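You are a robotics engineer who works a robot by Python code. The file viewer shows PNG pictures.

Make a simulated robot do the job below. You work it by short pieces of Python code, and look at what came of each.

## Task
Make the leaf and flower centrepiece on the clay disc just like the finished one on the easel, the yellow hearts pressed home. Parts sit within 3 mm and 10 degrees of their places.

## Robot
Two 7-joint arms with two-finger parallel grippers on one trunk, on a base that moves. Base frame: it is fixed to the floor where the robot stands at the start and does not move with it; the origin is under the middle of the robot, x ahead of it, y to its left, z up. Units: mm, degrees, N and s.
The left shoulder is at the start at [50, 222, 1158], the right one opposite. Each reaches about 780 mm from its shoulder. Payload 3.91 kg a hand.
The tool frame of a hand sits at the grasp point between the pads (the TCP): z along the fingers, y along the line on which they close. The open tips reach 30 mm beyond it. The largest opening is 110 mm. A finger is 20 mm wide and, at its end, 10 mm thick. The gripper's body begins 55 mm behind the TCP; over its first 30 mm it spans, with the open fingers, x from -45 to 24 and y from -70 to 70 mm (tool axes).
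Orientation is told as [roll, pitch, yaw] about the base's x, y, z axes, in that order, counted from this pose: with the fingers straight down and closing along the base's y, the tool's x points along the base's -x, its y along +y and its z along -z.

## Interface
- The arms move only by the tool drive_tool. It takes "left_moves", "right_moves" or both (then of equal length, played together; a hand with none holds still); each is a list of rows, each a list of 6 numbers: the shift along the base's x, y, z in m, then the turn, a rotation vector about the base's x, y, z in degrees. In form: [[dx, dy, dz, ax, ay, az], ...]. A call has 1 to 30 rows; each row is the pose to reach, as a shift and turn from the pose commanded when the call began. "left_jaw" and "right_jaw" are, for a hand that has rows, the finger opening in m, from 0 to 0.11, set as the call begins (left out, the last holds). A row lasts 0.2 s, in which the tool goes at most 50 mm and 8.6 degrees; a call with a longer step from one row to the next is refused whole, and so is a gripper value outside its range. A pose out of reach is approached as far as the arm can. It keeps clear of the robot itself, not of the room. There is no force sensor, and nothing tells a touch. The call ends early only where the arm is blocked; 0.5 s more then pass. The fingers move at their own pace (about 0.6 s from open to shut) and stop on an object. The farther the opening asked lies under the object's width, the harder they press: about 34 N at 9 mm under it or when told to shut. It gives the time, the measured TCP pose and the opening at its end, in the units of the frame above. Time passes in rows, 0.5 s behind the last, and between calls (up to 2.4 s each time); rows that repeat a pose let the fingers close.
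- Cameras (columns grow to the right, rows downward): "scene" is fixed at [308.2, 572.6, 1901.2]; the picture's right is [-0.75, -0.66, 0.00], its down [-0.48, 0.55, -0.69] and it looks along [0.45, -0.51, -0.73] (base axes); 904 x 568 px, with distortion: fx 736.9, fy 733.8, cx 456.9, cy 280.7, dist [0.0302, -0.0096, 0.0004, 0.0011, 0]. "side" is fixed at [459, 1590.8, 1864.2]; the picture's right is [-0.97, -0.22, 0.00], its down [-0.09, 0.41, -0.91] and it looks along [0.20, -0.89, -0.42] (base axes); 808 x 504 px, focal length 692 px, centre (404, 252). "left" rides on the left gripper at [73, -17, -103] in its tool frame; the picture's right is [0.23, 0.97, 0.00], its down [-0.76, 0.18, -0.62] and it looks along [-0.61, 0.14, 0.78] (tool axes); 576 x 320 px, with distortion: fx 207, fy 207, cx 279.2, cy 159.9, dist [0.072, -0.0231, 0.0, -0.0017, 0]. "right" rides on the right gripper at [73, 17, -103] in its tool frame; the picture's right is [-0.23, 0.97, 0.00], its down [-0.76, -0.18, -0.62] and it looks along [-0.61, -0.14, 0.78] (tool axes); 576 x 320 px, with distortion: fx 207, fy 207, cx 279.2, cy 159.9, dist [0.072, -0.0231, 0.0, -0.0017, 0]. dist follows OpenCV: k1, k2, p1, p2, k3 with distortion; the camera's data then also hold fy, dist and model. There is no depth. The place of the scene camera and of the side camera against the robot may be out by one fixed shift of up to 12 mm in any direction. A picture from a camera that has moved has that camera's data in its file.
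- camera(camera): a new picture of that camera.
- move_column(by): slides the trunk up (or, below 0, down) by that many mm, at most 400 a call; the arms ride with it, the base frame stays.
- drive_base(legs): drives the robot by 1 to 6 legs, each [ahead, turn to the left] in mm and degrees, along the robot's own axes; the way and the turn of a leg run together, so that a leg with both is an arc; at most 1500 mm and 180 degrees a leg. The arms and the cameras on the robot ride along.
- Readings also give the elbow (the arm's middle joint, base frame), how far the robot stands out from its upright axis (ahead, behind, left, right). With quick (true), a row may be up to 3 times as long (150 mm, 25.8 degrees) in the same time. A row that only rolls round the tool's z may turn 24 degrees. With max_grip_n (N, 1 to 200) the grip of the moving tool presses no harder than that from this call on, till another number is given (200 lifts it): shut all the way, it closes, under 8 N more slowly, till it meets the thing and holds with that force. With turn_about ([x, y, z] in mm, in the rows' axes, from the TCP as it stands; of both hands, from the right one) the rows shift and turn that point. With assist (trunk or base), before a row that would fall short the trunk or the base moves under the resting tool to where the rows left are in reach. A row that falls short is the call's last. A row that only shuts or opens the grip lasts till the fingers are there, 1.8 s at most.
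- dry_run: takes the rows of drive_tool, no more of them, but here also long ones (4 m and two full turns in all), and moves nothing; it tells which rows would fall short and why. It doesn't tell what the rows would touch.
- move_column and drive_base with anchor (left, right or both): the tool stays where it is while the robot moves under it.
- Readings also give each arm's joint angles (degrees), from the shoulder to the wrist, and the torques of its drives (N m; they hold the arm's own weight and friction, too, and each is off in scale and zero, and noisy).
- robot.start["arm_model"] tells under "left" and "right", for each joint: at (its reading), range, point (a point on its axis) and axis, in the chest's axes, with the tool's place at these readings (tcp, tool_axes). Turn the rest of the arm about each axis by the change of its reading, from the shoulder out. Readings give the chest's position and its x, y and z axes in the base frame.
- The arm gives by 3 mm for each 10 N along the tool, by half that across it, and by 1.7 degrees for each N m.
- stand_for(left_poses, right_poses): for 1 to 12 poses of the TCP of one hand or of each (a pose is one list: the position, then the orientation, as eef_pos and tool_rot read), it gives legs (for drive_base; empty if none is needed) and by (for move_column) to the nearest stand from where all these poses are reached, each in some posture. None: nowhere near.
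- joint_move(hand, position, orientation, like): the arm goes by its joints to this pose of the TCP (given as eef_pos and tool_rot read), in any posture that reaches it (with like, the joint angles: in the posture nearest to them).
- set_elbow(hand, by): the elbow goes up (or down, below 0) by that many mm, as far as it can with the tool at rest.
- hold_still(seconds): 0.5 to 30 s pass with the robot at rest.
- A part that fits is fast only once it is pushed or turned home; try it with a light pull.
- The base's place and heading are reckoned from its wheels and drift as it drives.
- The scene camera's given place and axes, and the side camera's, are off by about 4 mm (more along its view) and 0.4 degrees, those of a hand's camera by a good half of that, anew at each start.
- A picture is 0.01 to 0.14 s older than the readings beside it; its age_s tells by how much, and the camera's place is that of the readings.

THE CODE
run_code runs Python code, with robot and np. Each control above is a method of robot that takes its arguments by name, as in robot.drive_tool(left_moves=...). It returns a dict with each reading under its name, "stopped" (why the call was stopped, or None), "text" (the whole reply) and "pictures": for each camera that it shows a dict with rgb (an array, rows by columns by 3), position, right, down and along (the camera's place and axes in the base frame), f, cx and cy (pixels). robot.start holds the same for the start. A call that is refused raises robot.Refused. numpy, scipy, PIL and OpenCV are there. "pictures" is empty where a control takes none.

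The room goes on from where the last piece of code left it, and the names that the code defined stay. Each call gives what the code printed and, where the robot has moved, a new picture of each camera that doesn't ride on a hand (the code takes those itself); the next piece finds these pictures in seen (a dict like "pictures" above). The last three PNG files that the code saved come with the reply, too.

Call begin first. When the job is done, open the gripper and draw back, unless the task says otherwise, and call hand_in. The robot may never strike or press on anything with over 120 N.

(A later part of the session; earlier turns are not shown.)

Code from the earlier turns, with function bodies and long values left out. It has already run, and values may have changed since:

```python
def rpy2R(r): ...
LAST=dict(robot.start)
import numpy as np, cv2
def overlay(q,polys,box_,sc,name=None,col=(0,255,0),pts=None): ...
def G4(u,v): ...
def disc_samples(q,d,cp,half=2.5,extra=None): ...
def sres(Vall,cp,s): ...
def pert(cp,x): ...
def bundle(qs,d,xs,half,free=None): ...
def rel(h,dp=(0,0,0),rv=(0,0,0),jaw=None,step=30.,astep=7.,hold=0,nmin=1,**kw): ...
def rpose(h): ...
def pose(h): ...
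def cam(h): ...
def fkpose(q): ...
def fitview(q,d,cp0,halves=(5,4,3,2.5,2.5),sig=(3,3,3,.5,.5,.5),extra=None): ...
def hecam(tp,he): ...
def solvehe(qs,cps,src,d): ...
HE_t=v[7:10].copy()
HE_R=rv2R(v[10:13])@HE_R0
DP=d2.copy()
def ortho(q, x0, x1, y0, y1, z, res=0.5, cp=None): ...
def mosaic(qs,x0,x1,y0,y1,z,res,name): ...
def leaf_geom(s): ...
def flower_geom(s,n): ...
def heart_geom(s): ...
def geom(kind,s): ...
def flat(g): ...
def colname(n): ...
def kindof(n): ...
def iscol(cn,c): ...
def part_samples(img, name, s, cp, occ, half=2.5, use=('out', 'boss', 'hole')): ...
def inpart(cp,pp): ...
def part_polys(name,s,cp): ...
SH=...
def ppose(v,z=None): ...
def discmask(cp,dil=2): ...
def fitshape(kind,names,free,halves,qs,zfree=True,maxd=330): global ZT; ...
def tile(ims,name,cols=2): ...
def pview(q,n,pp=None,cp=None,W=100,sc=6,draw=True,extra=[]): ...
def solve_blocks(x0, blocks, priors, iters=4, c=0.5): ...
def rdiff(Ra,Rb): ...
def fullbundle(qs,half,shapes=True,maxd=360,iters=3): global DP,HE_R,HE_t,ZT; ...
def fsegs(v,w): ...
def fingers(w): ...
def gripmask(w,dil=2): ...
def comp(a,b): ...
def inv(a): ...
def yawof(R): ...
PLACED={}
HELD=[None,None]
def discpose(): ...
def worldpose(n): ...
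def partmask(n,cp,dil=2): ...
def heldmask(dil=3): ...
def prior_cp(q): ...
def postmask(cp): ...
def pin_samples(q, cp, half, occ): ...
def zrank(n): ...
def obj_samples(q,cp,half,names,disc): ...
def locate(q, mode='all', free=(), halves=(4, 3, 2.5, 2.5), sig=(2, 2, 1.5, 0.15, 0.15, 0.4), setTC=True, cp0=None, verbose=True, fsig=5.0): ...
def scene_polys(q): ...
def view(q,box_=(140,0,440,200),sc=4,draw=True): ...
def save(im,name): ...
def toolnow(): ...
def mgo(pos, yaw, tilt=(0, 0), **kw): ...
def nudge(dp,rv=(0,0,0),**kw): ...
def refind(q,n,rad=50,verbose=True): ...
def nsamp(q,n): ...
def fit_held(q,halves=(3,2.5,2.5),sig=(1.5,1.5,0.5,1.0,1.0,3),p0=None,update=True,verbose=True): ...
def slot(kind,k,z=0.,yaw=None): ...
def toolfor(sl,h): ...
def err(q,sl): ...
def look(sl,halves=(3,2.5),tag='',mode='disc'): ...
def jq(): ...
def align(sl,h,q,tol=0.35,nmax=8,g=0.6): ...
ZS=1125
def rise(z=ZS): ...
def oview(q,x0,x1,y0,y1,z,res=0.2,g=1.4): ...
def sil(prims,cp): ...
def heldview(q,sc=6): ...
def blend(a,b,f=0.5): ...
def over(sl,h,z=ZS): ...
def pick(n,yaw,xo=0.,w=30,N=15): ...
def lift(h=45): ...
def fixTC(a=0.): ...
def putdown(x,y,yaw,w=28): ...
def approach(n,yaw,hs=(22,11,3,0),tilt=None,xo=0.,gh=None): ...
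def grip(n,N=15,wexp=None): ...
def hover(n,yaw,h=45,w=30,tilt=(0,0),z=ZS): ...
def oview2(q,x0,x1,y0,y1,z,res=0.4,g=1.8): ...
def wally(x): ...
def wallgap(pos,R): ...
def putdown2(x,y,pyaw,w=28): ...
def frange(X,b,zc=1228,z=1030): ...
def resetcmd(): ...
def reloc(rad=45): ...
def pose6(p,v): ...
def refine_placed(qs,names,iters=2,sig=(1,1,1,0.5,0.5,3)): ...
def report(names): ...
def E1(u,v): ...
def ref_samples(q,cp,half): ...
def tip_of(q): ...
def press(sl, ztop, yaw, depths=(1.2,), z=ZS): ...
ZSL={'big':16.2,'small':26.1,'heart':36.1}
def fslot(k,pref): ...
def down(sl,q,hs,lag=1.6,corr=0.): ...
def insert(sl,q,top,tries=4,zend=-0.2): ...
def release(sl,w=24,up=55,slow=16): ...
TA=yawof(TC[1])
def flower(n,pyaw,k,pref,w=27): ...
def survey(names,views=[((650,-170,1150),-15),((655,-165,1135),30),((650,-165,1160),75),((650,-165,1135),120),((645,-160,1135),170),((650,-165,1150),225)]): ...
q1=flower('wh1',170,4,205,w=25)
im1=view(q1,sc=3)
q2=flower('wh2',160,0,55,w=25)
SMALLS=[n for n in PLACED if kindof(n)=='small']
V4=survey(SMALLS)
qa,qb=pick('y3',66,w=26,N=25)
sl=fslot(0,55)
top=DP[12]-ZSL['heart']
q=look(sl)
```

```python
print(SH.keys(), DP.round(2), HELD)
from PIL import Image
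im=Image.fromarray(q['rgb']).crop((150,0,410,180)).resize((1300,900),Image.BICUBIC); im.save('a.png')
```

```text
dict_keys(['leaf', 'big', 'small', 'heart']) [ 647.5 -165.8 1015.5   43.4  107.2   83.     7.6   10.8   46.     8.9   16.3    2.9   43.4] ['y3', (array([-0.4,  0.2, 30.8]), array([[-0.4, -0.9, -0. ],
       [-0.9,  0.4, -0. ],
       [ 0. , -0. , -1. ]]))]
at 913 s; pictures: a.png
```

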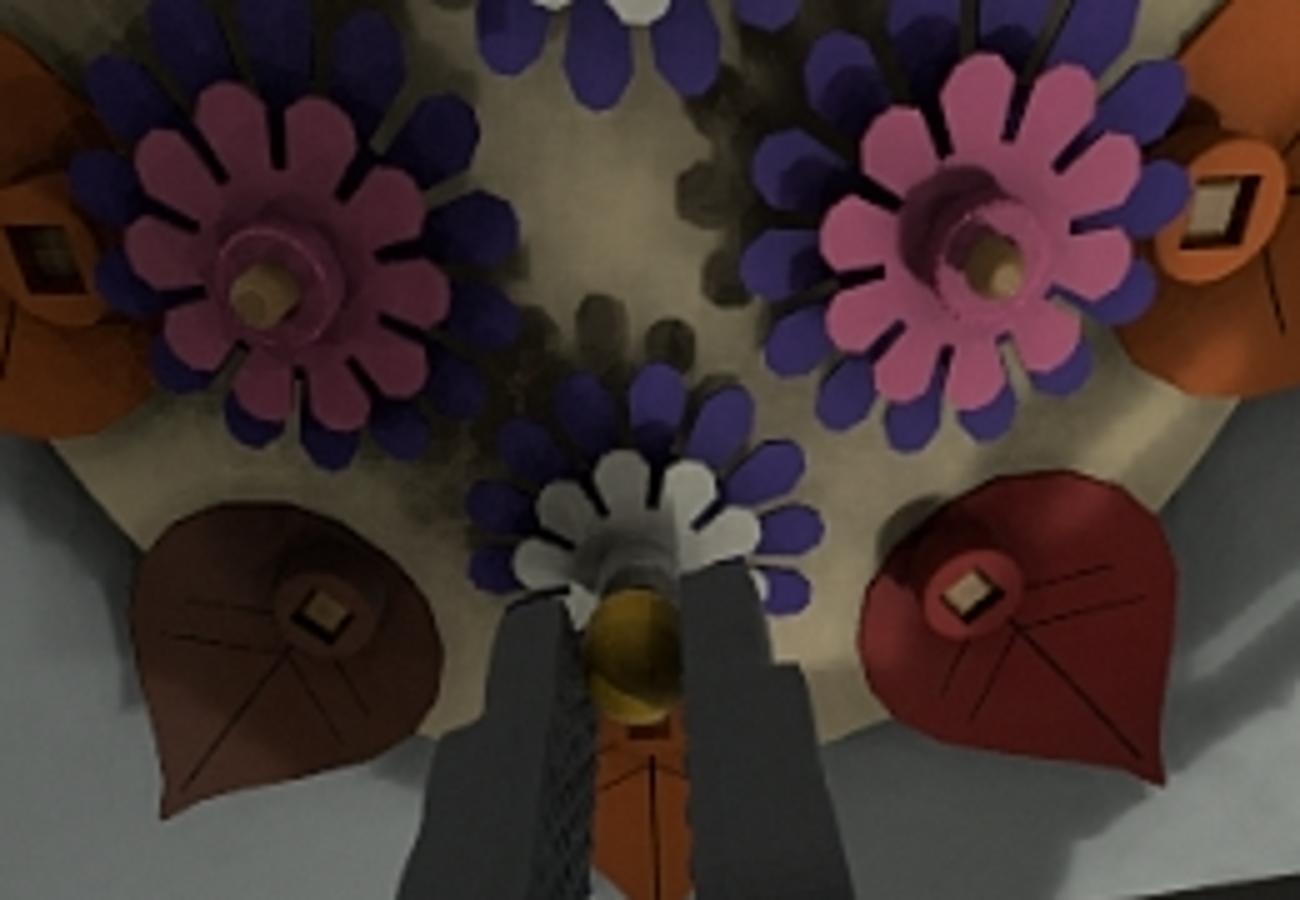

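```python
q=align(sl,top+1.4,q,0.35,6)
q,ok=down(sl,q,(top-0.8,top-2.4,top-4.0),lag=1.4)
print(ok)
p=fit_held(q,sig=(1,1,0.7,1.5,1.5,2),update=False)
save(heldview(q),'a.png')
```

```text
al8.7 err [-0.34, 0.32, 8.16] [0.1, 0.1, -0.3] n 1224 mad 0.14 tq [6.47, -2.7, -5.36, -0.93]
  al8.7 err [-0.34, 0.29, 8.23] [0.1, 0.1, -0.3] n 1223 mad 0.14 tq [6.78, -2.44, -4.85, -0.5]
  al8.7 err [-0.35, 0.28, 8.24] [0.1, 0.1, -0.3] n 1218 mad 0.14 tq [6.77, -2.32, -5.16, -0.73]
  al8.7 err [-0.33, 0.3, 8.23] [0.1, 0.1, -0.3] n 1227 mad 0.15 tq [6.37, -2.41, -5.42, -1.03]
  al8.7 err [0.33, -0.45, 9.29] [0.1, 0.0, -0.3] n 1204 mad 0.15 tq [7.55, -2.06, -4.94, -0.86]
  al8.7 err [-0.08, 0.01, 8.6] [0.1, 0.1, -0.3] n 1213 mad 0.13 tq [6.91, -2.35, -5.34, -0.89]
  dn6.5 err [-0.1, -0.12, 6.62] [0.1, 0.0, -0.3] n 1232 mad 0.14 tq [6.45, -2.6, -4.98, -0.62]
  dn4.9 err [0.65, -0.72, 5.19] [0.1, 0.0, -0.3] n 1242 mad 0.15 tq [6.67, -2.72, -5.16, -0.56]
  dn3.3 err [0.59, -0.01, 3.84] [0.1, 0.1, -0.3] n 1239 mad 0.15 tq [5.97, -2.6, -5.24, -0.53]
True
 held y3 [0.07, 0.27, 30.81] tilt [-0.2, -0.2] yaw -63.7 n 26 0 mad 0.14 sd [0.34, 0.26, 0.62, 1.48, 1.42, 1.97]
at 920 s; pictures: scene, side, a.png
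```

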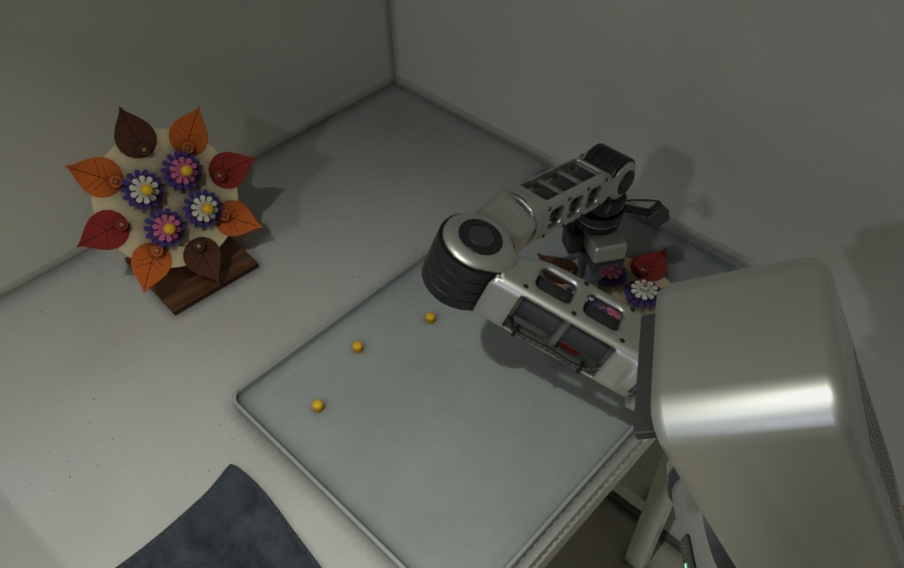

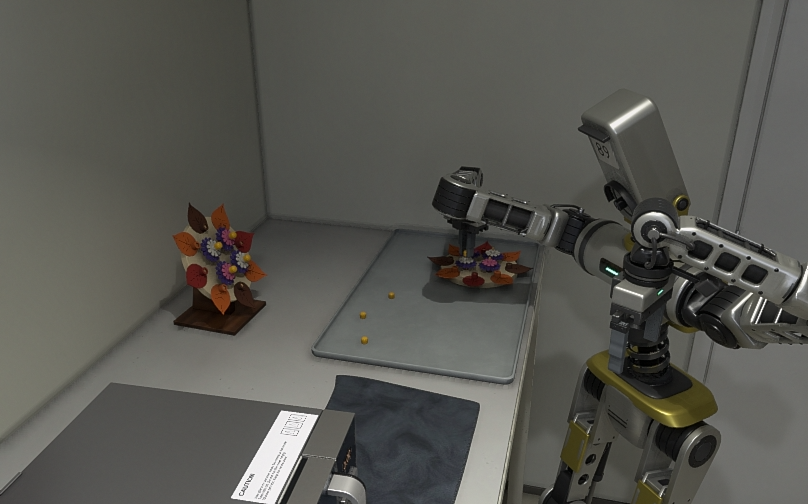

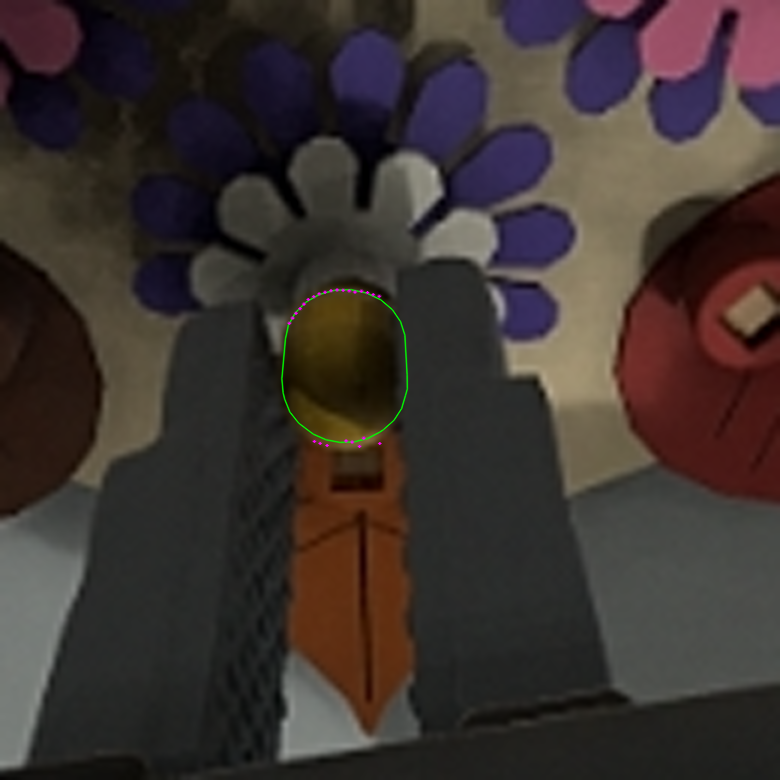

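```python
def dn(sl,q,hs):
    zc=q['zc']
    for h in hs:
        nudge((0,0,h-zc),hold=2,nmin=2);zc=h;q=look(sl,tag='dn%.1f'%h);q['zc']=zc
        fit_held(q,sig=(1,1,1.5,1.5,1.5,2),update=False)
    return q
q=dn(sl,q,(1.6,0.0,-1.5))
save(heldview(q),'a.png')
```

```text
dn1.6 err [0.62, -0.07, 2.29] [0.2, 0.1, -0.3] n 1248 mad 0.15 tq [6.11, -1.89, -5.21, -0.81]
 held y3 [0.15, 0.35, 30.52] tilt [-0.4, -0.2] yaw -63.7 n 29 0 mad 0.10 sd [0.51, 0.27, 0.97, 1.43, 1.44, 1.96]
  dn0.0 err [0.41, 0.03, 0.78] [0.1, 0.0, -0.3] n 1243 mad 0.15 tq [5.99, -2.95, -4.87, -0.23]
 held y3 [0.24, 0.49, 30.21] tilt [-0.6, 0.0] yaw -63.8 n 31 0 mad 0.15 sd [0.5, 0.26, 0.94, 1.41, 1.44, 1.96]
  dn-1.5 err [0.55, -0.06, -0.9] [0.1, 0.0, -0.3] n 1266 mad 0.17 tq [6.57, -2.31, -5.33, -0.55]
 held y3 [0.23, 0.64, 29.93] tilt [-0.6, -0.2] yaw -63.8 n 31 0 mad 0.27 sd [0.51, 0.26, 0.96, 1.41, 1.45, 1.96]
at 923 s; pictures: scene, side, a.png
```

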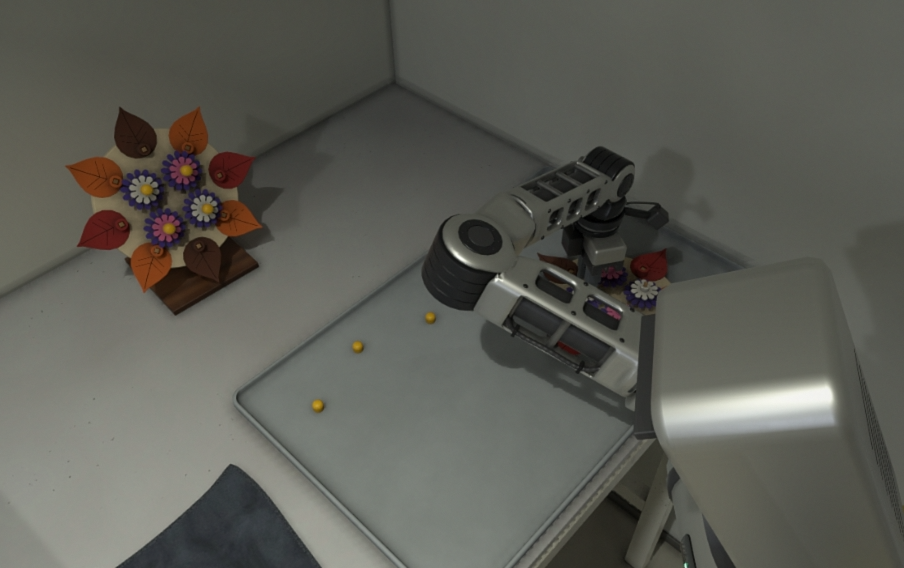

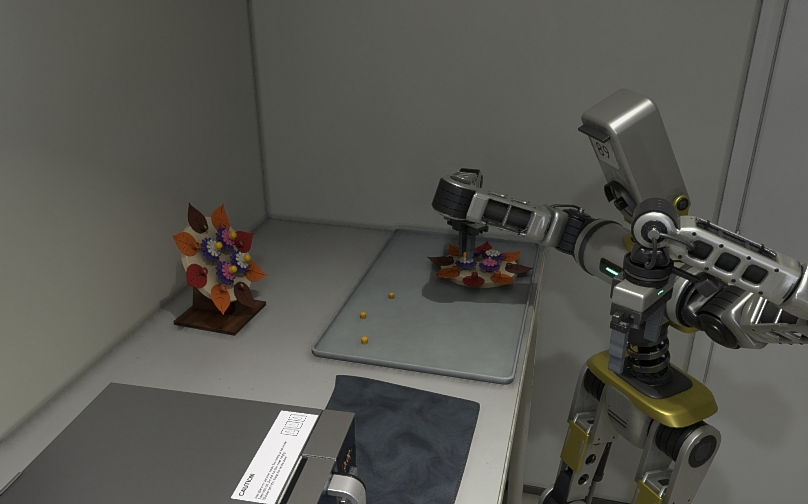

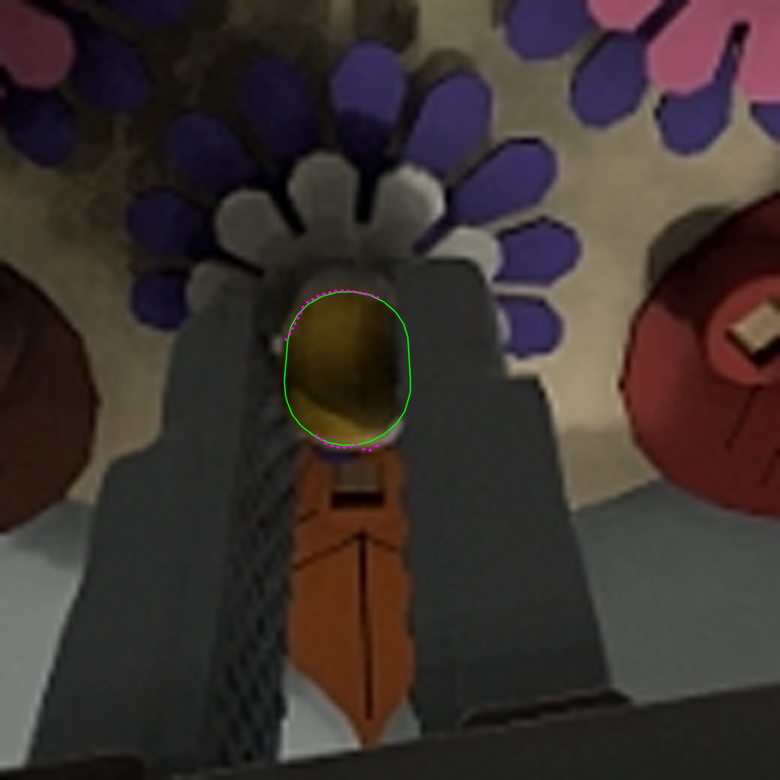

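```python
q=dn(sl,q,(-3.0,-4.5,-6.0))
save(heldview(q),'a.png')
```

```text
dn-3.0 err [0.66, -0.03, -1.04] [0.1, 0.1, -0.3] n 1274 mad 0.16 tq [6.43, -1.74, -4.1, -0.73]
 held y3 [0.15, 0.57, 30.18] tilt [-0.4, -0.4] yaw -63.8 n 31 0 mad 0.22 sd [0.5, 0.26, 0.95, 1.4, 1.43, 1.96]
  dn-4.5 err [0.57, 0.19, -1.28] [-0.0, 0.1, -0.2] n 1272 mad 0.15 tq [5.82, -1.44, -3.18, -0.57]
 held y3 [0.08, 0.52, 30.16] tilt [-0.4, -0.5] yaw -63.9 n 32 0 mad 0.20 sd [0.5, 0.25, 0.95, 1.4, 1.43, 1.96]
  dn-6.0 err [0.49, 0.12, -1.25] [0.0, 0.1, -0.3] n 1268 mad 0.15 tq [5.72, -1.48, -3.51, -0.42]
 held y3 [0.27, 0.6, 29.7] tilt [-0.7, -0.2] yaw -63.8 n 30 0 mad 0.21 sd [0.5, 0.26, 0.95, 1.41, 1.44, 1.96]
at 926 s; pictures: scene, side, a.png
```

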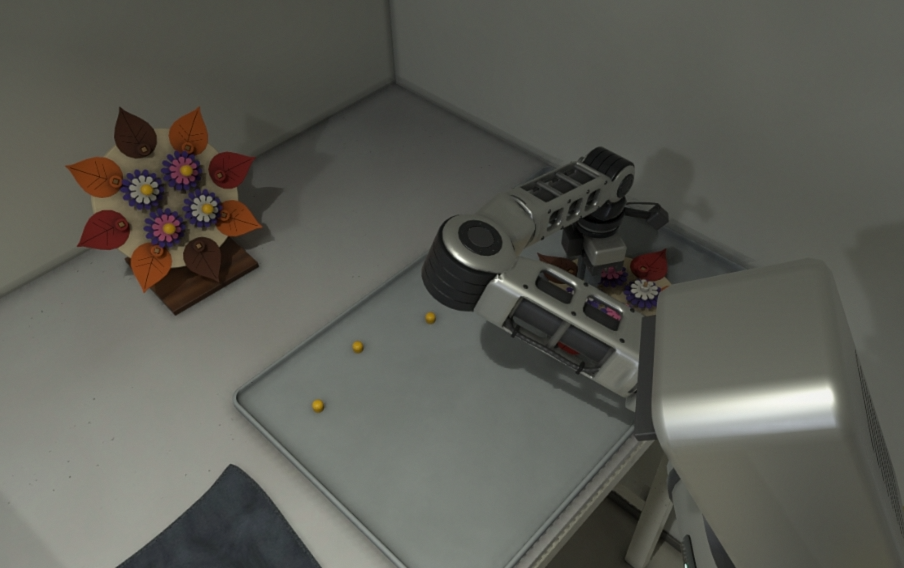

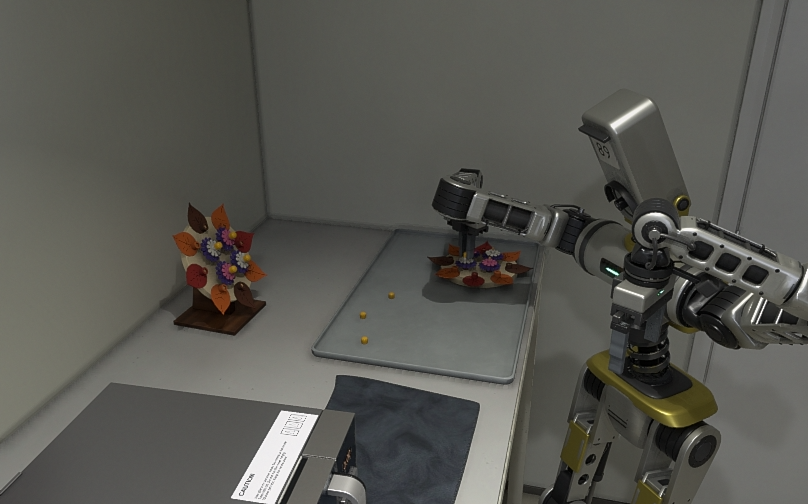

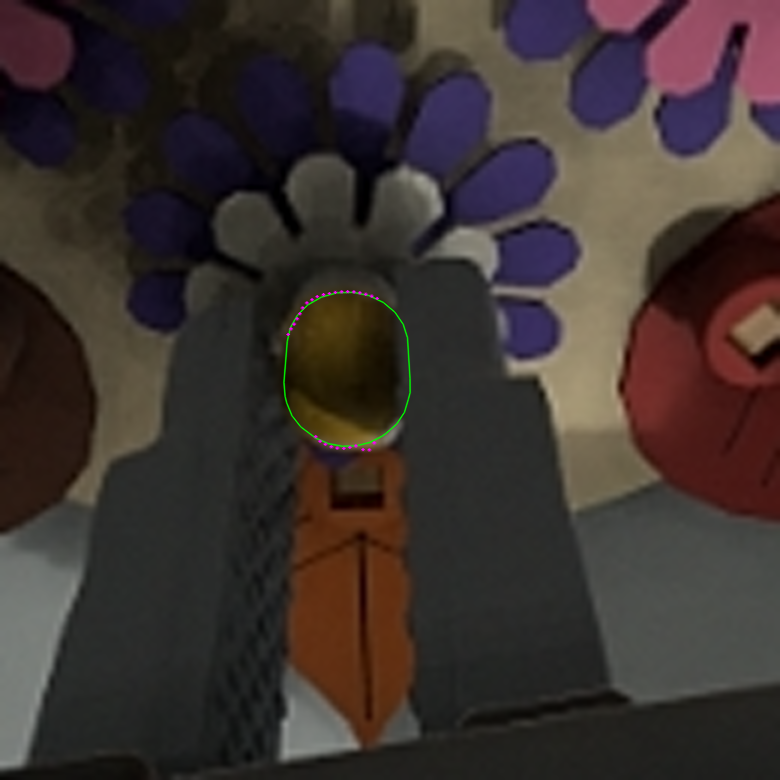

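```python
q=dn(sl,q,(-8.0,-10.0))
save(heldview(q),'a.png')
q=dn(sl,q,(-5.0,-1.8))
print(LAST['right_grip_width'])
```

```text
dn-8.0 err [0.41, 0.02, -2.95] [-0.0, -0.0, -0.2] n 1271 mad 0.16 tq [5.26, -0.22, -2.18, -0.28]
 held y3 [-0.39, 0.31, 29.22] tilt [-0.6, -0.4] yaw -63.7 n 32 0 mad 0.19 sd [0.5, 0.25, 0.94, 1.39, 1.44, 1.96]
  dn-10.0 err [0.41, -0.08, -4.49] [-0.2, -0.1, -0.2] n 1265 mad 0.16 tq [5.49, -0.78, -2.06, 0.29]
 held y3 [-0.74, 0.25, 28.16] tilt [-0.9, -0.3] yaw -63.8 n 31 0 mad 0.21 sd [0.51, 0.27, 0.94, 1.41, 1.45, 1.97]
  dn-5.0 err [0.28, 0.14, -3.98] [0.0, 0.0, -0.2] n 1258 mad 0.16 tq [6.68, -2.01, -4.56, -0.53]
 held y3 [-0.78, 0.19, 28.28] tilt [-0.8, -0.3] yaw -63.8 n 30 0 mad 0.20 sd [0.52, 0.27, 0.95, 1.42, 1.45, 1.96]
  dn-1.8 err [0.44, 0.35, -1.79] [0.0, 0.1, -0.2] n 1269 mad 0.16 tq [6.79, -2.59, -4.59, -0.59]
 held y3 [-0.93, 0.14, 28.87] tilt [-0.5, -0.5] yaw -63.8 n 25 0 mad 0.15 sd [0.54, 0.28, 1.03, 1.44, 1.47, 1.97]
15.1
at 930 s; pictures: scene, side, a.png
```

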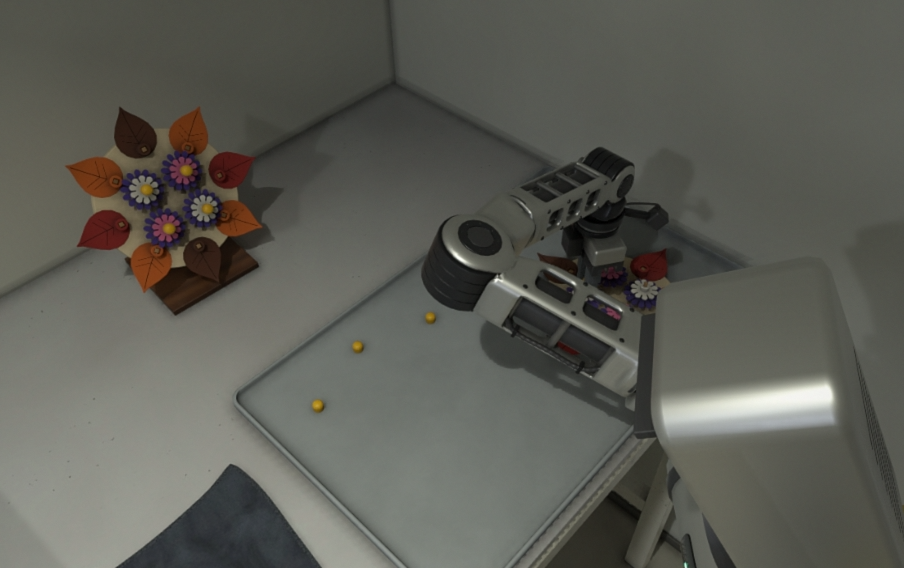

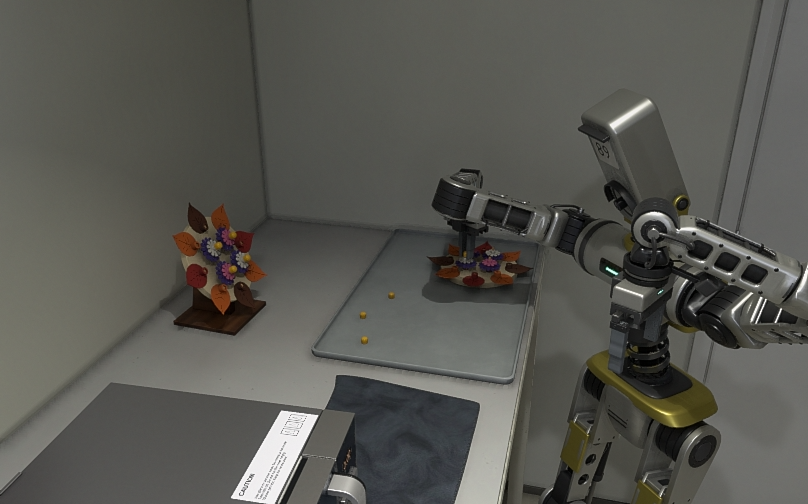

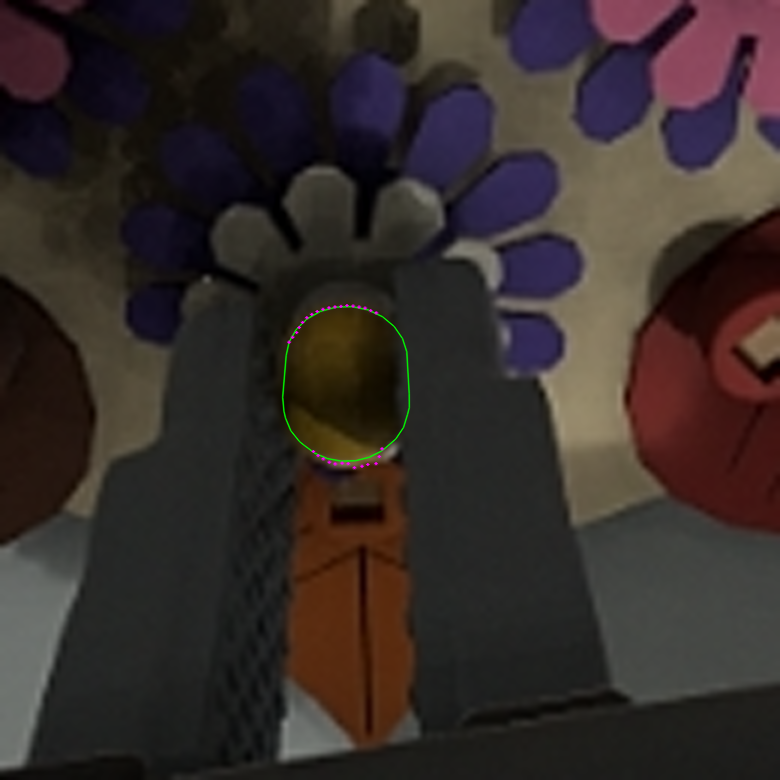

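```python
q=dn(sl,q,(-4.0,-6.5))
q=dn(sl,q,(-5.5,))
q=release(sl,w=26,slow=14)
save(view(q,(170,20,400,180),5,False),'a.png')
```

```text
dn-4.0 err [0.05, 0.06, -4.26] [0.1, 0.1, -0.3] n 1273 mad 0.16 tq [6.16, -2.6, -5.11, -0.21]
 held y3 [-0.77, 0.23, 28.13] tilt [-0.9, -0.3] yaw -63.8 n 31 0 mad 0.22 sd [0.51, 0.27, 0.94, 1.41, 1.45, 1.97]
  dn-6.5 err [0.01, -0.04, -4.55] [0.0, -0.1, -0.2] n 1270 mad 0.17 tq [6.06, -1.07, -3.86, 0.4]
 held y3 [-0.73, 0.2, 28.06] tilt [-0.9, -0.4] yaw -63.8 n 30 0 mad 0.25 sd [0.52, 0.27, 0.96, 1.43, 1.45, 1.97]
  dn-5.5 err [-0.02, 0.02, -4.51] [-0.0, -0.0, -0.2] n 1271 mad 0.16 tq [5.99, -1.93, -4.17, 0.05]
 held y3 [-0.71, 0.23, 28.07] tilt [-0.9, -0.4] yaw -63.8 n 29 0 mad 0.25 sd [0.53, 0.28, 0.99, 1.46, 1.46, 1.97]
 loc n=1174 mad=0.12 dx=[1.48, -0.08, -0.88, 0.06, 0.01, 0.03, -0.25, -0.03, -0.91] ['disc', 'br2', 'or2', 'or4', 'red2', 'or1', 'pur1', 'pur2', 'pur3', 'pur4', 'pink2', 'pink1', 'wh2', 'y3']
 placed y3 offset [-0.21, 0.15, 0.0] yaw -0.9 (59, 0)
at 936 s; pictures: scene, side, a.png
```

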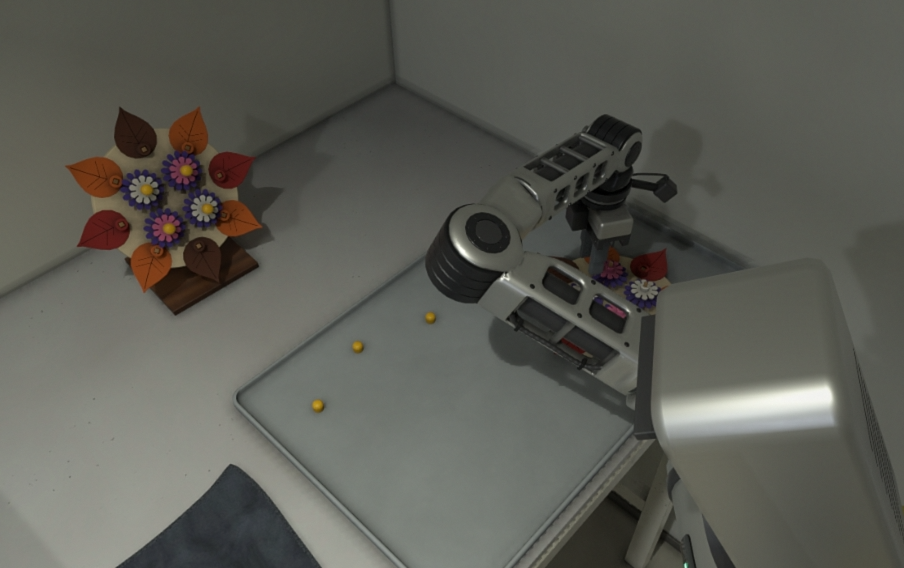

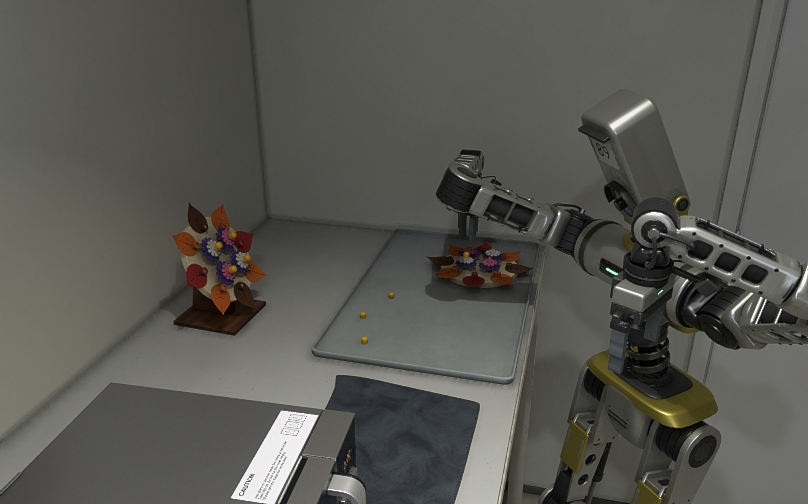

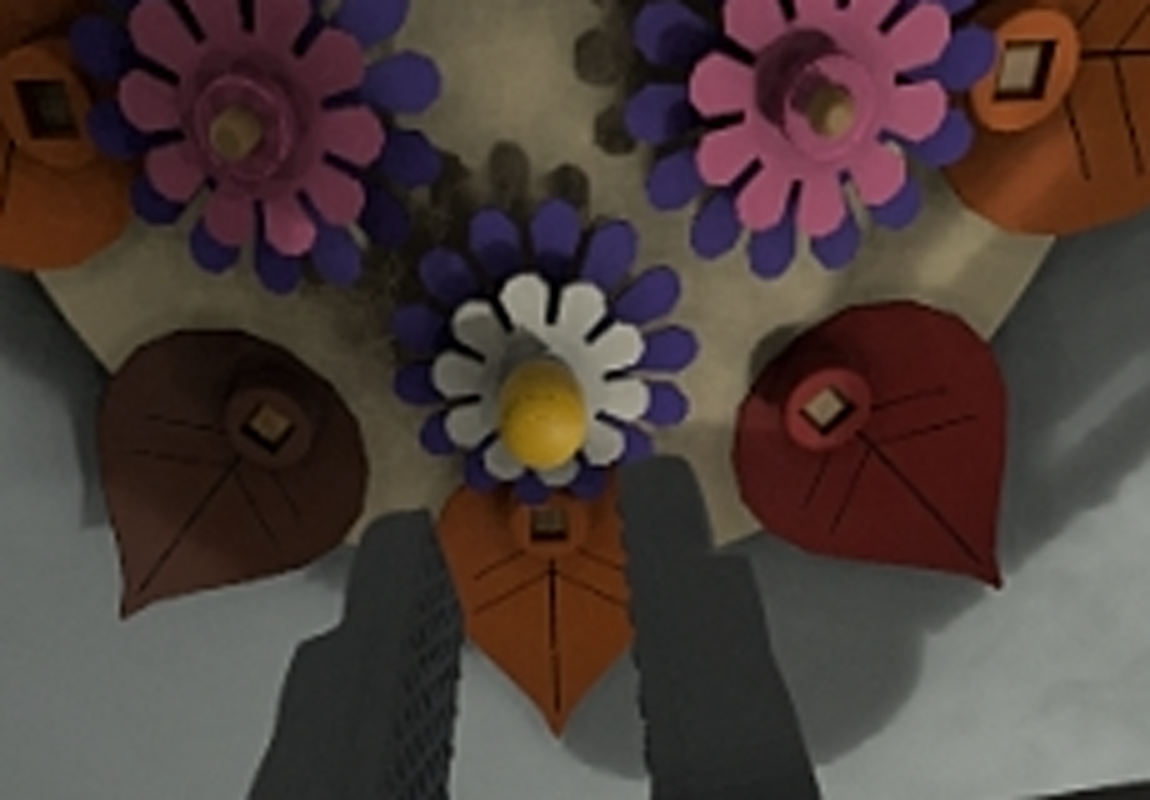

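```python
qs=survey(['y3','wh2'])
print(PLACED['y3'][0])
from PIL import Image
def crop_at(q,pt,r=22,sc=9):
    w=comp(discpose(),(np.array(pt,float),np.eye(3)))[0]
    return w
print(qs[0].keys())
```

```text
mad 0.117 8349
y3 k 0 d(rad,tan,z) [-0.3, 0.09, 36.14] tilt 0.5 yaw -53.1
wh2 k 0 d(rad,tan,z) [-0.12, -0.2, 26.08] tilt 1.9 yaw -99.9
[45.8  0.1 36.1]
dict_keys(['position', 'right', 'down', 'along', 'f', 'cx', 'cy', 'fy', 'dist', 'model', 'age_s', 'rgb', 'tcp', 'R', 'w', 'q', 'cmd', 'chest', 'tq', 'name', 'id', 'f32', 'cp', 'tool', 'ss', 'mad', 'n', 'dx'])
at 948 s; pictures: scene, side
```

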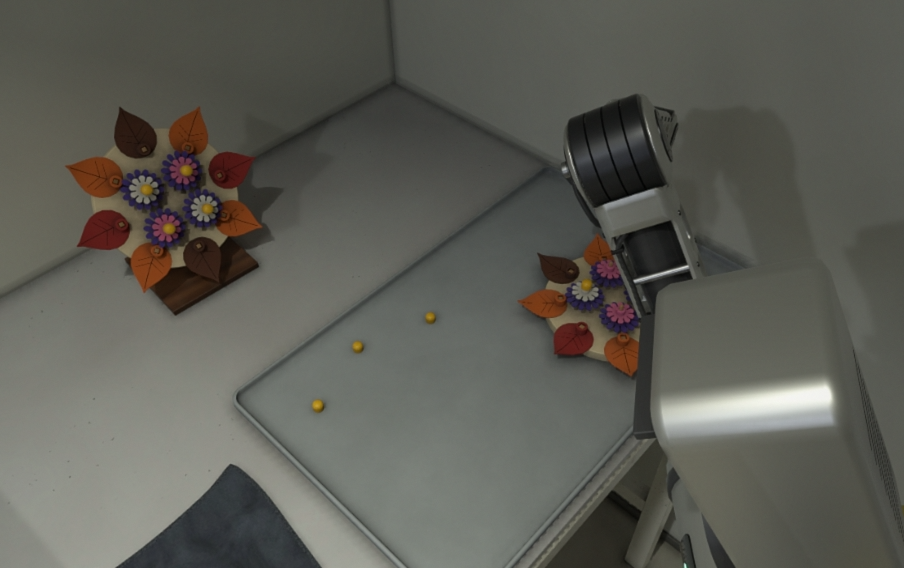

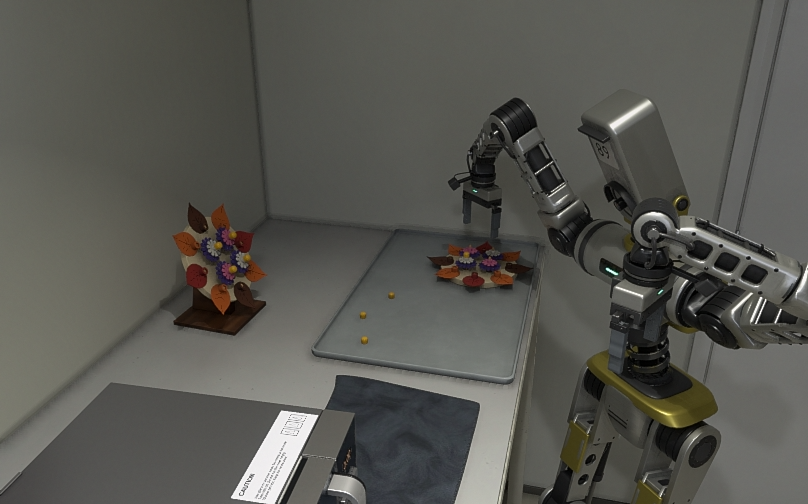

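```python
rel('right',jaw=0,hold=4,max_grip_n=200)
out=press(slot('heart',0),51.1,55,depths=(0,3,6,9,12))
ims=[view(o,(200,40,370,190),3,False) for o in out]
tile(ims,'a.png')
```

```text
before [0.48, -0.02, 4.14] [6.08, -1.98, -4.92, -1.05]
  cmd 0 tips [0.9, -0.13, 1.11] [6.62, -2.38, -5.09, -0.74]
  cmd -3 tips [0.24, -0.69, -0.86] [6.3, -3.19, -5.0, -0.79]
  cmd -6 tips [0.26, -0.59, -0.87] [6.12, -1.91, -2.54, 0.66]
  cmd -9 tips [0.24, -0.58, -0.94] [5.08, -0.56, -0.41, 0.61]
WARN cmd-reading [ 2.3 -2.8 -8.8] time: 964.5
left_eef_pos: [315.1, 623.0, 1295.0]
left_tool_rot: [-0.2, -0.2, -29.5]
left_grip_width: 110.0
left_joint angles: [149.2, 55.9, -113.6, 103.4, 127.5, -108.8, -22.9]
left_joint torques: [4.72, -5.96, 4.04, -4.35, 0.03, -0.07, -0.04]
left_elbow: [48.2, 638.0, 1383.9]
right_eef_pos: [681.3, -133.7, 1094.2]
right_tool_rot: [-0.6, -0.3, 55.4]
right_grip_width: 0.0
right_joint angles: [110.1, 15.3, 85.4, 118.4, 73.7, 80.1, 31.8]
right_joint torques: [4.95, -0.64, 0.96, 0.79, -0.16, -0.03, -0.21]
right_elbow: [676.6, 152.0, 1325.5]
right joints allow a turn about the tool's z of: [140.0, -250.0]
trunk travel left (down, up): [-470.0, 12.0]
robot x, y, heading: [229.6, 191.6, 40.4]
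stands out: [414.0, 293.0, 531.0, 601.0]
chest position: [227.9, 192.5, 1229.5]
chest axes: [[0.7632, 0.6461, 0.0004], [-0.6461, 0.7632, -0.0021], [-0.0017, 0.0013, 1.0]]
  cmd -12 tips [0.29, -0.62, -0.96] [4.95, -0.64, 0.96, 0.79]
at 966 s; pictures: scene, side, a.png
```

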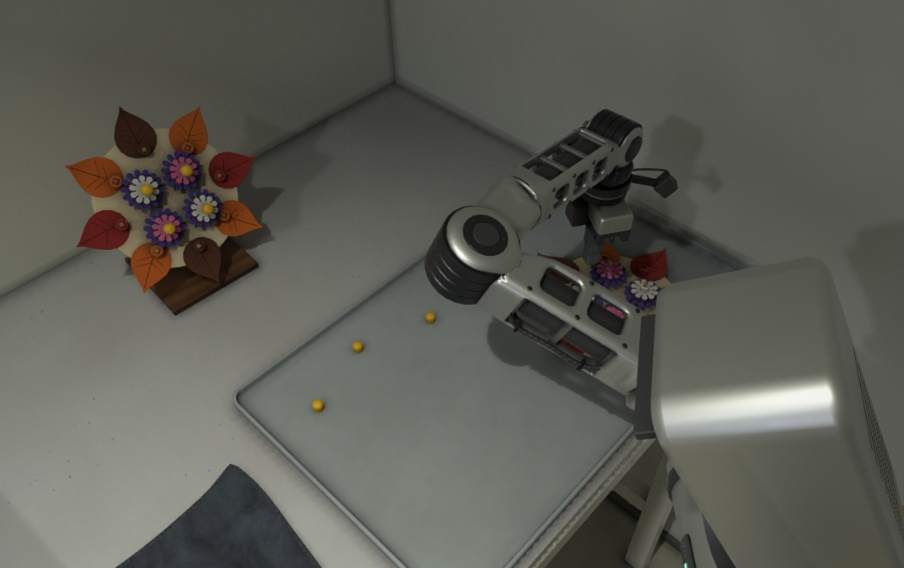

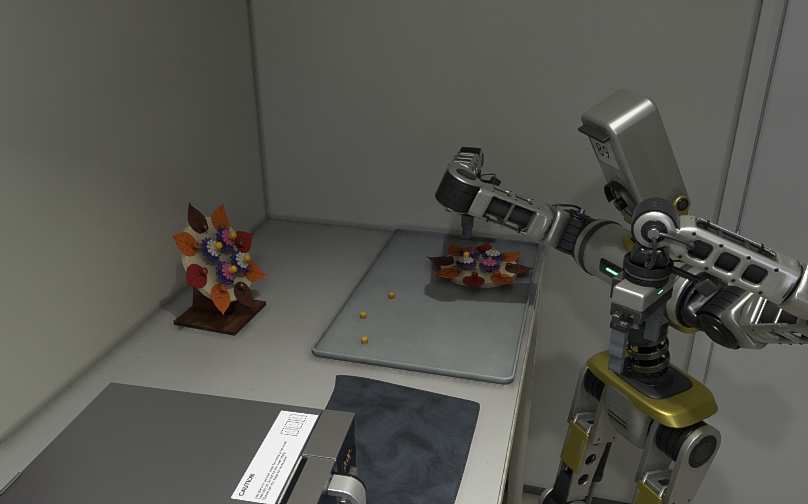

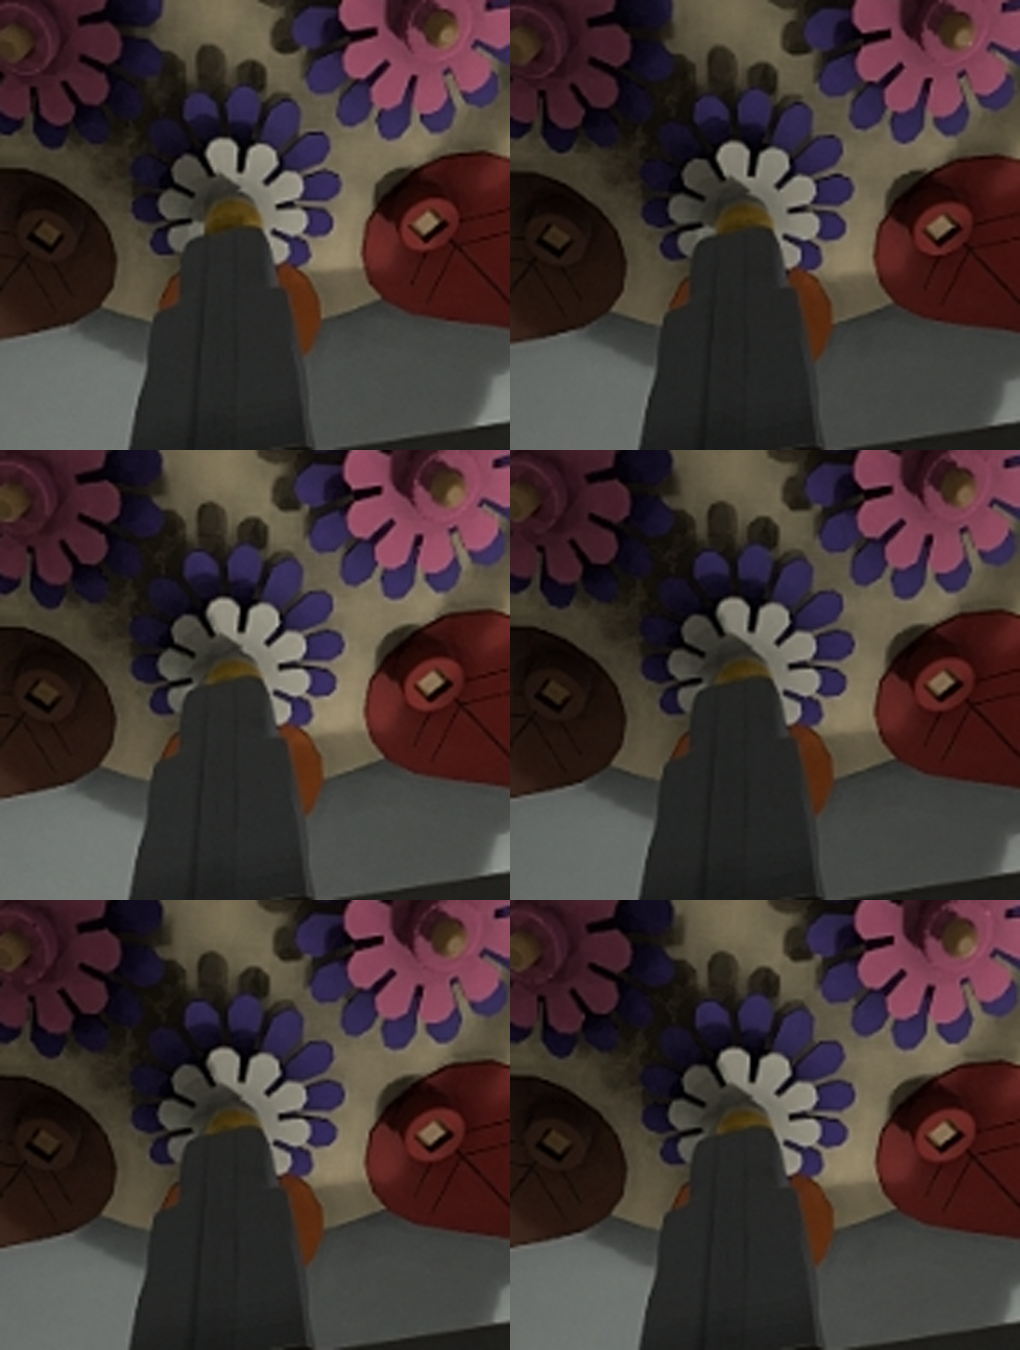

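```python
def perp(p): return 0.873*p[0][0]+0.487*p[0][2]
def heart_h(q,n):
    # height of heart n above its seat, assuming that it is on the pin's axis
    p=fit_held(q,sig=(2,1,4,1.0,1.0,1),update=False,verbose=False,p0=comp(inv(q['tool']),comp(discpose(),PLACED[n])) if 'p0' not in q else q['p0'])
    s=comp(inv(q['tool']),comp(discpose(),PLACED[n]))
    return (perp(s)-perp(p))/0.487,p
def pulltest(n,k,yaw,N=8,ups=(1.5,3,4.5,6)):
    w=comp(discpose(),slot('heart',k,36.1))[0];rise(ZS);Rt=rpy2R((0,0,yaw))
    mgo((w[0],w[1],ZS),yaw,jaw=27);mgo((w[0],w[1],w[2]+30.5+22),yaw,hold=2,step=20)
    for h in(16,2.0,2.0):
        q=cam('right');locate(q,'disc',halves=(4,3,2.5),verbose=False)
        if q['n']<150 or q['mad']>0.35: raise RuntimeError('disc not located well')
        nudge(w+[0,0,h]-tip_of(q),rdiff(Rt,q['tool'][1]),hold=2)
    rel('right',jaw=0,hold=8,max_grip_n=N);print(' width',LAST['right_grip_width'])
    HELD[0]=n;out=[];zc=0;pl=None
    for u in (0,)+tuple(ups):
        if u: nudge((0,0,u-zc),hold=2,nmin=2);zc=u
        q=cam('right');
        if pl is None:
            HELD[0]=None;locate(q,'disc',halves=(3,2.5),verbose=False);HELD[0]=n
            HELD[1]=comp(inv(q['tool']),comp(discpose(),PLACED[n]));pl=HELD[1]
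        else: locate(q,'disc',halves=(3,2.5),verbose=False)
        q['p0']=pl;h,pl=heart_h(q,n);HELD[1]=pl
        print('  up',u,'tips',(tip_of(q)-w).round(2).tolist(),'heart above seat %.2f'%h,q['tq'][:4],q['dx'][:6].round(2).tolist());out.append(q)
    return out
out=pulltest('y3',0,55,ups=(1.5,3,4.5))
tile([heldview(o,4) for o in out],'a.png')
```

```text
width 15.1
  up 0 tips [0.29, 0.45, 2.57] heart above seat 0.02 [6.61, -2.47, -5.48, -1.39] [0.9, 0.11, 0.13, 0.04, 0.04, 0.12]
  up 1.5 tips [0.36, 0.45, 2.6] heart above seat 0.14 [6.65, -3.13, -6.35, -1.16] [-0.25, 0.09, 0.08, 0.07, 0.14, -0.02]
  up 3 tips [0.43, 0.33, 5.8] heart above seat 2.81 [6.97, -2.79, -5.06, -0.58] [0.06, -0.37, 0.13, 0.07, 0.09, -0.07]
  up 4.5 tips [0.29, 0.42, 7.15] heart above seat 4.38 [6.9, -2.93, -4.93, -0.65] [0.57, 0.07, -0.07, 0.07, 0.08, 0.12]
at 976 s; pictures: scene, side, a.png
```

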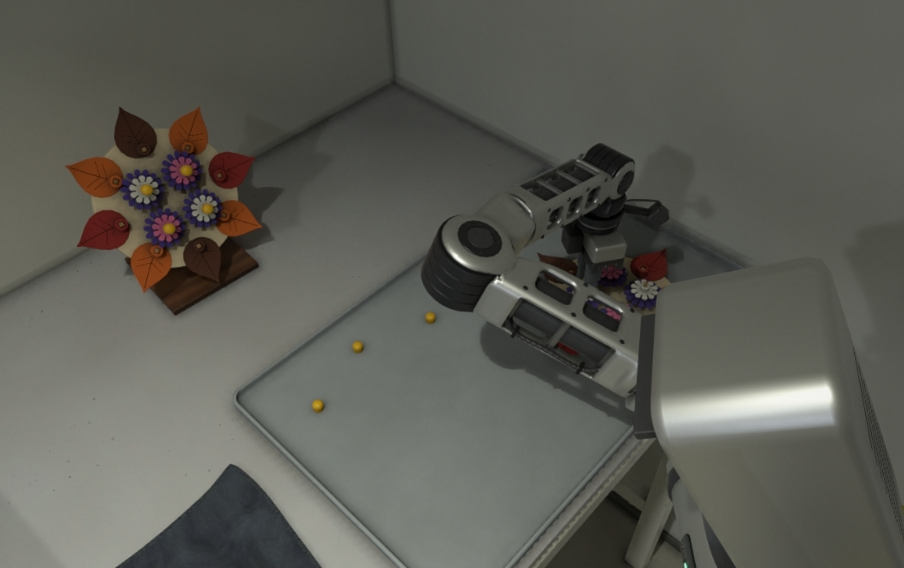

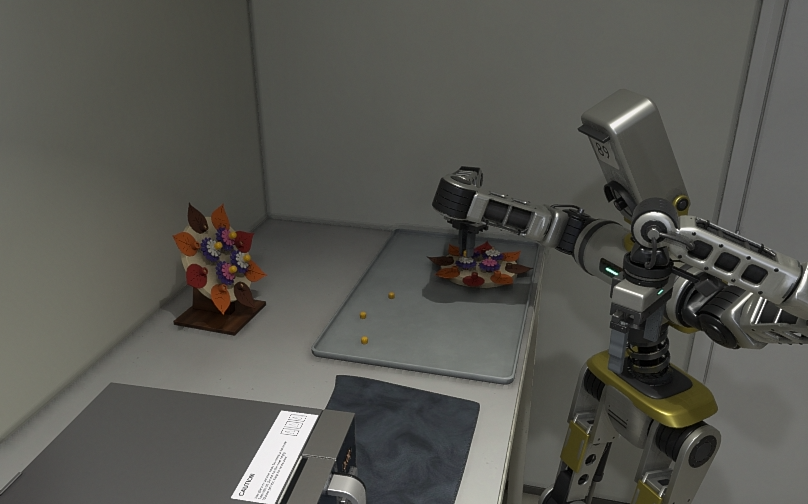

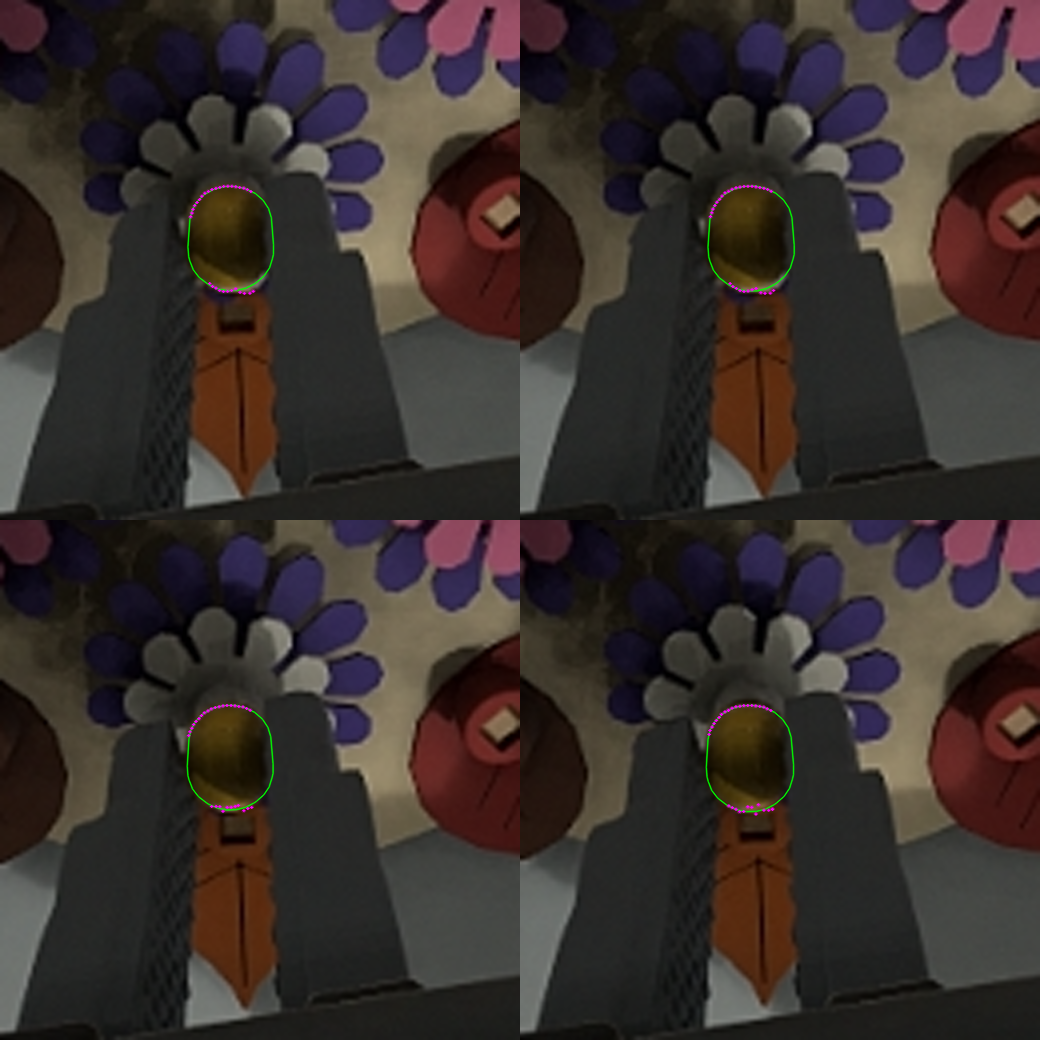

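```python
rel('right',jaw=0,hold=4,max_grip_n=30);print(LAST['right_grip_width'])
w=comp(discpose(),slot('heart',0,36.1))[0]
def steps(n,w,zc,us):
    out=[]
    for u in us:
        nudge((0,0,u-zc),hold=2,nmin=2);zc=u
        q=cam('right');locate(q,'disc',halves=(3,2.5),verbose=False)
        q['p0']=HELD[1];h,pl=heart_h(q,n);HELD[1]=pl
        print('  cmd',u,'tips',(tip_of(q)-w).round(2).tolist(),'heart above seat %.2f'%h,q['tq'][:4]);out.append(q)
    return out
out=steps('y3',w,4.5,(3,2,1,0,-1,-2,-3.5,-1.5,0))
```

```text
15.1
  cmd 3 tips [0.33, 0.42, 6.11] heart above seat 2.90 [6.79, -1.67, -5.21, -0.96]
  cmd 2 tips [0.47, 0.41, 4.56] heart above seat 1.77 [6.52, -2.36, -5.22, -0.47]
  cmd 1 tips [0.39, 0.41, 3.55] heart above seat 0.87 [6.0, -2.11, -5.32, -0.37]
  cmd 0 tips [0.42, 0.39, 3.59] heart above seat 0.84 [6.95, -2.42, -4.85, -0.67]
  cmd -1 tips [0.46, 0.48, 2.64] heart above seat 0.23 [6.43, -2.55, -4.9, -0.47]
  cmd -2 tips [0.43, 0.5, 2.52] heart above seat 0.17 [6.34, -2.03, -4.19, 0.07]
  cmd -3.5 tips [0.29, 0.43, 2.49] heart above seat -0.09 [5.78, -1.76, -3.02, -0.02]
  cmd -1.5 tips [0.35, 0.44, 2.6] heart above seat 0.04 [6.35, -2.01, -4.26, -0.27]
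  cmd 0 tips [0.27, 0.46, 2.65] heart above seat 0.03 [6.54, -2.51, -5.13, -0.6]
at 985 s; pictures: scene, side
```

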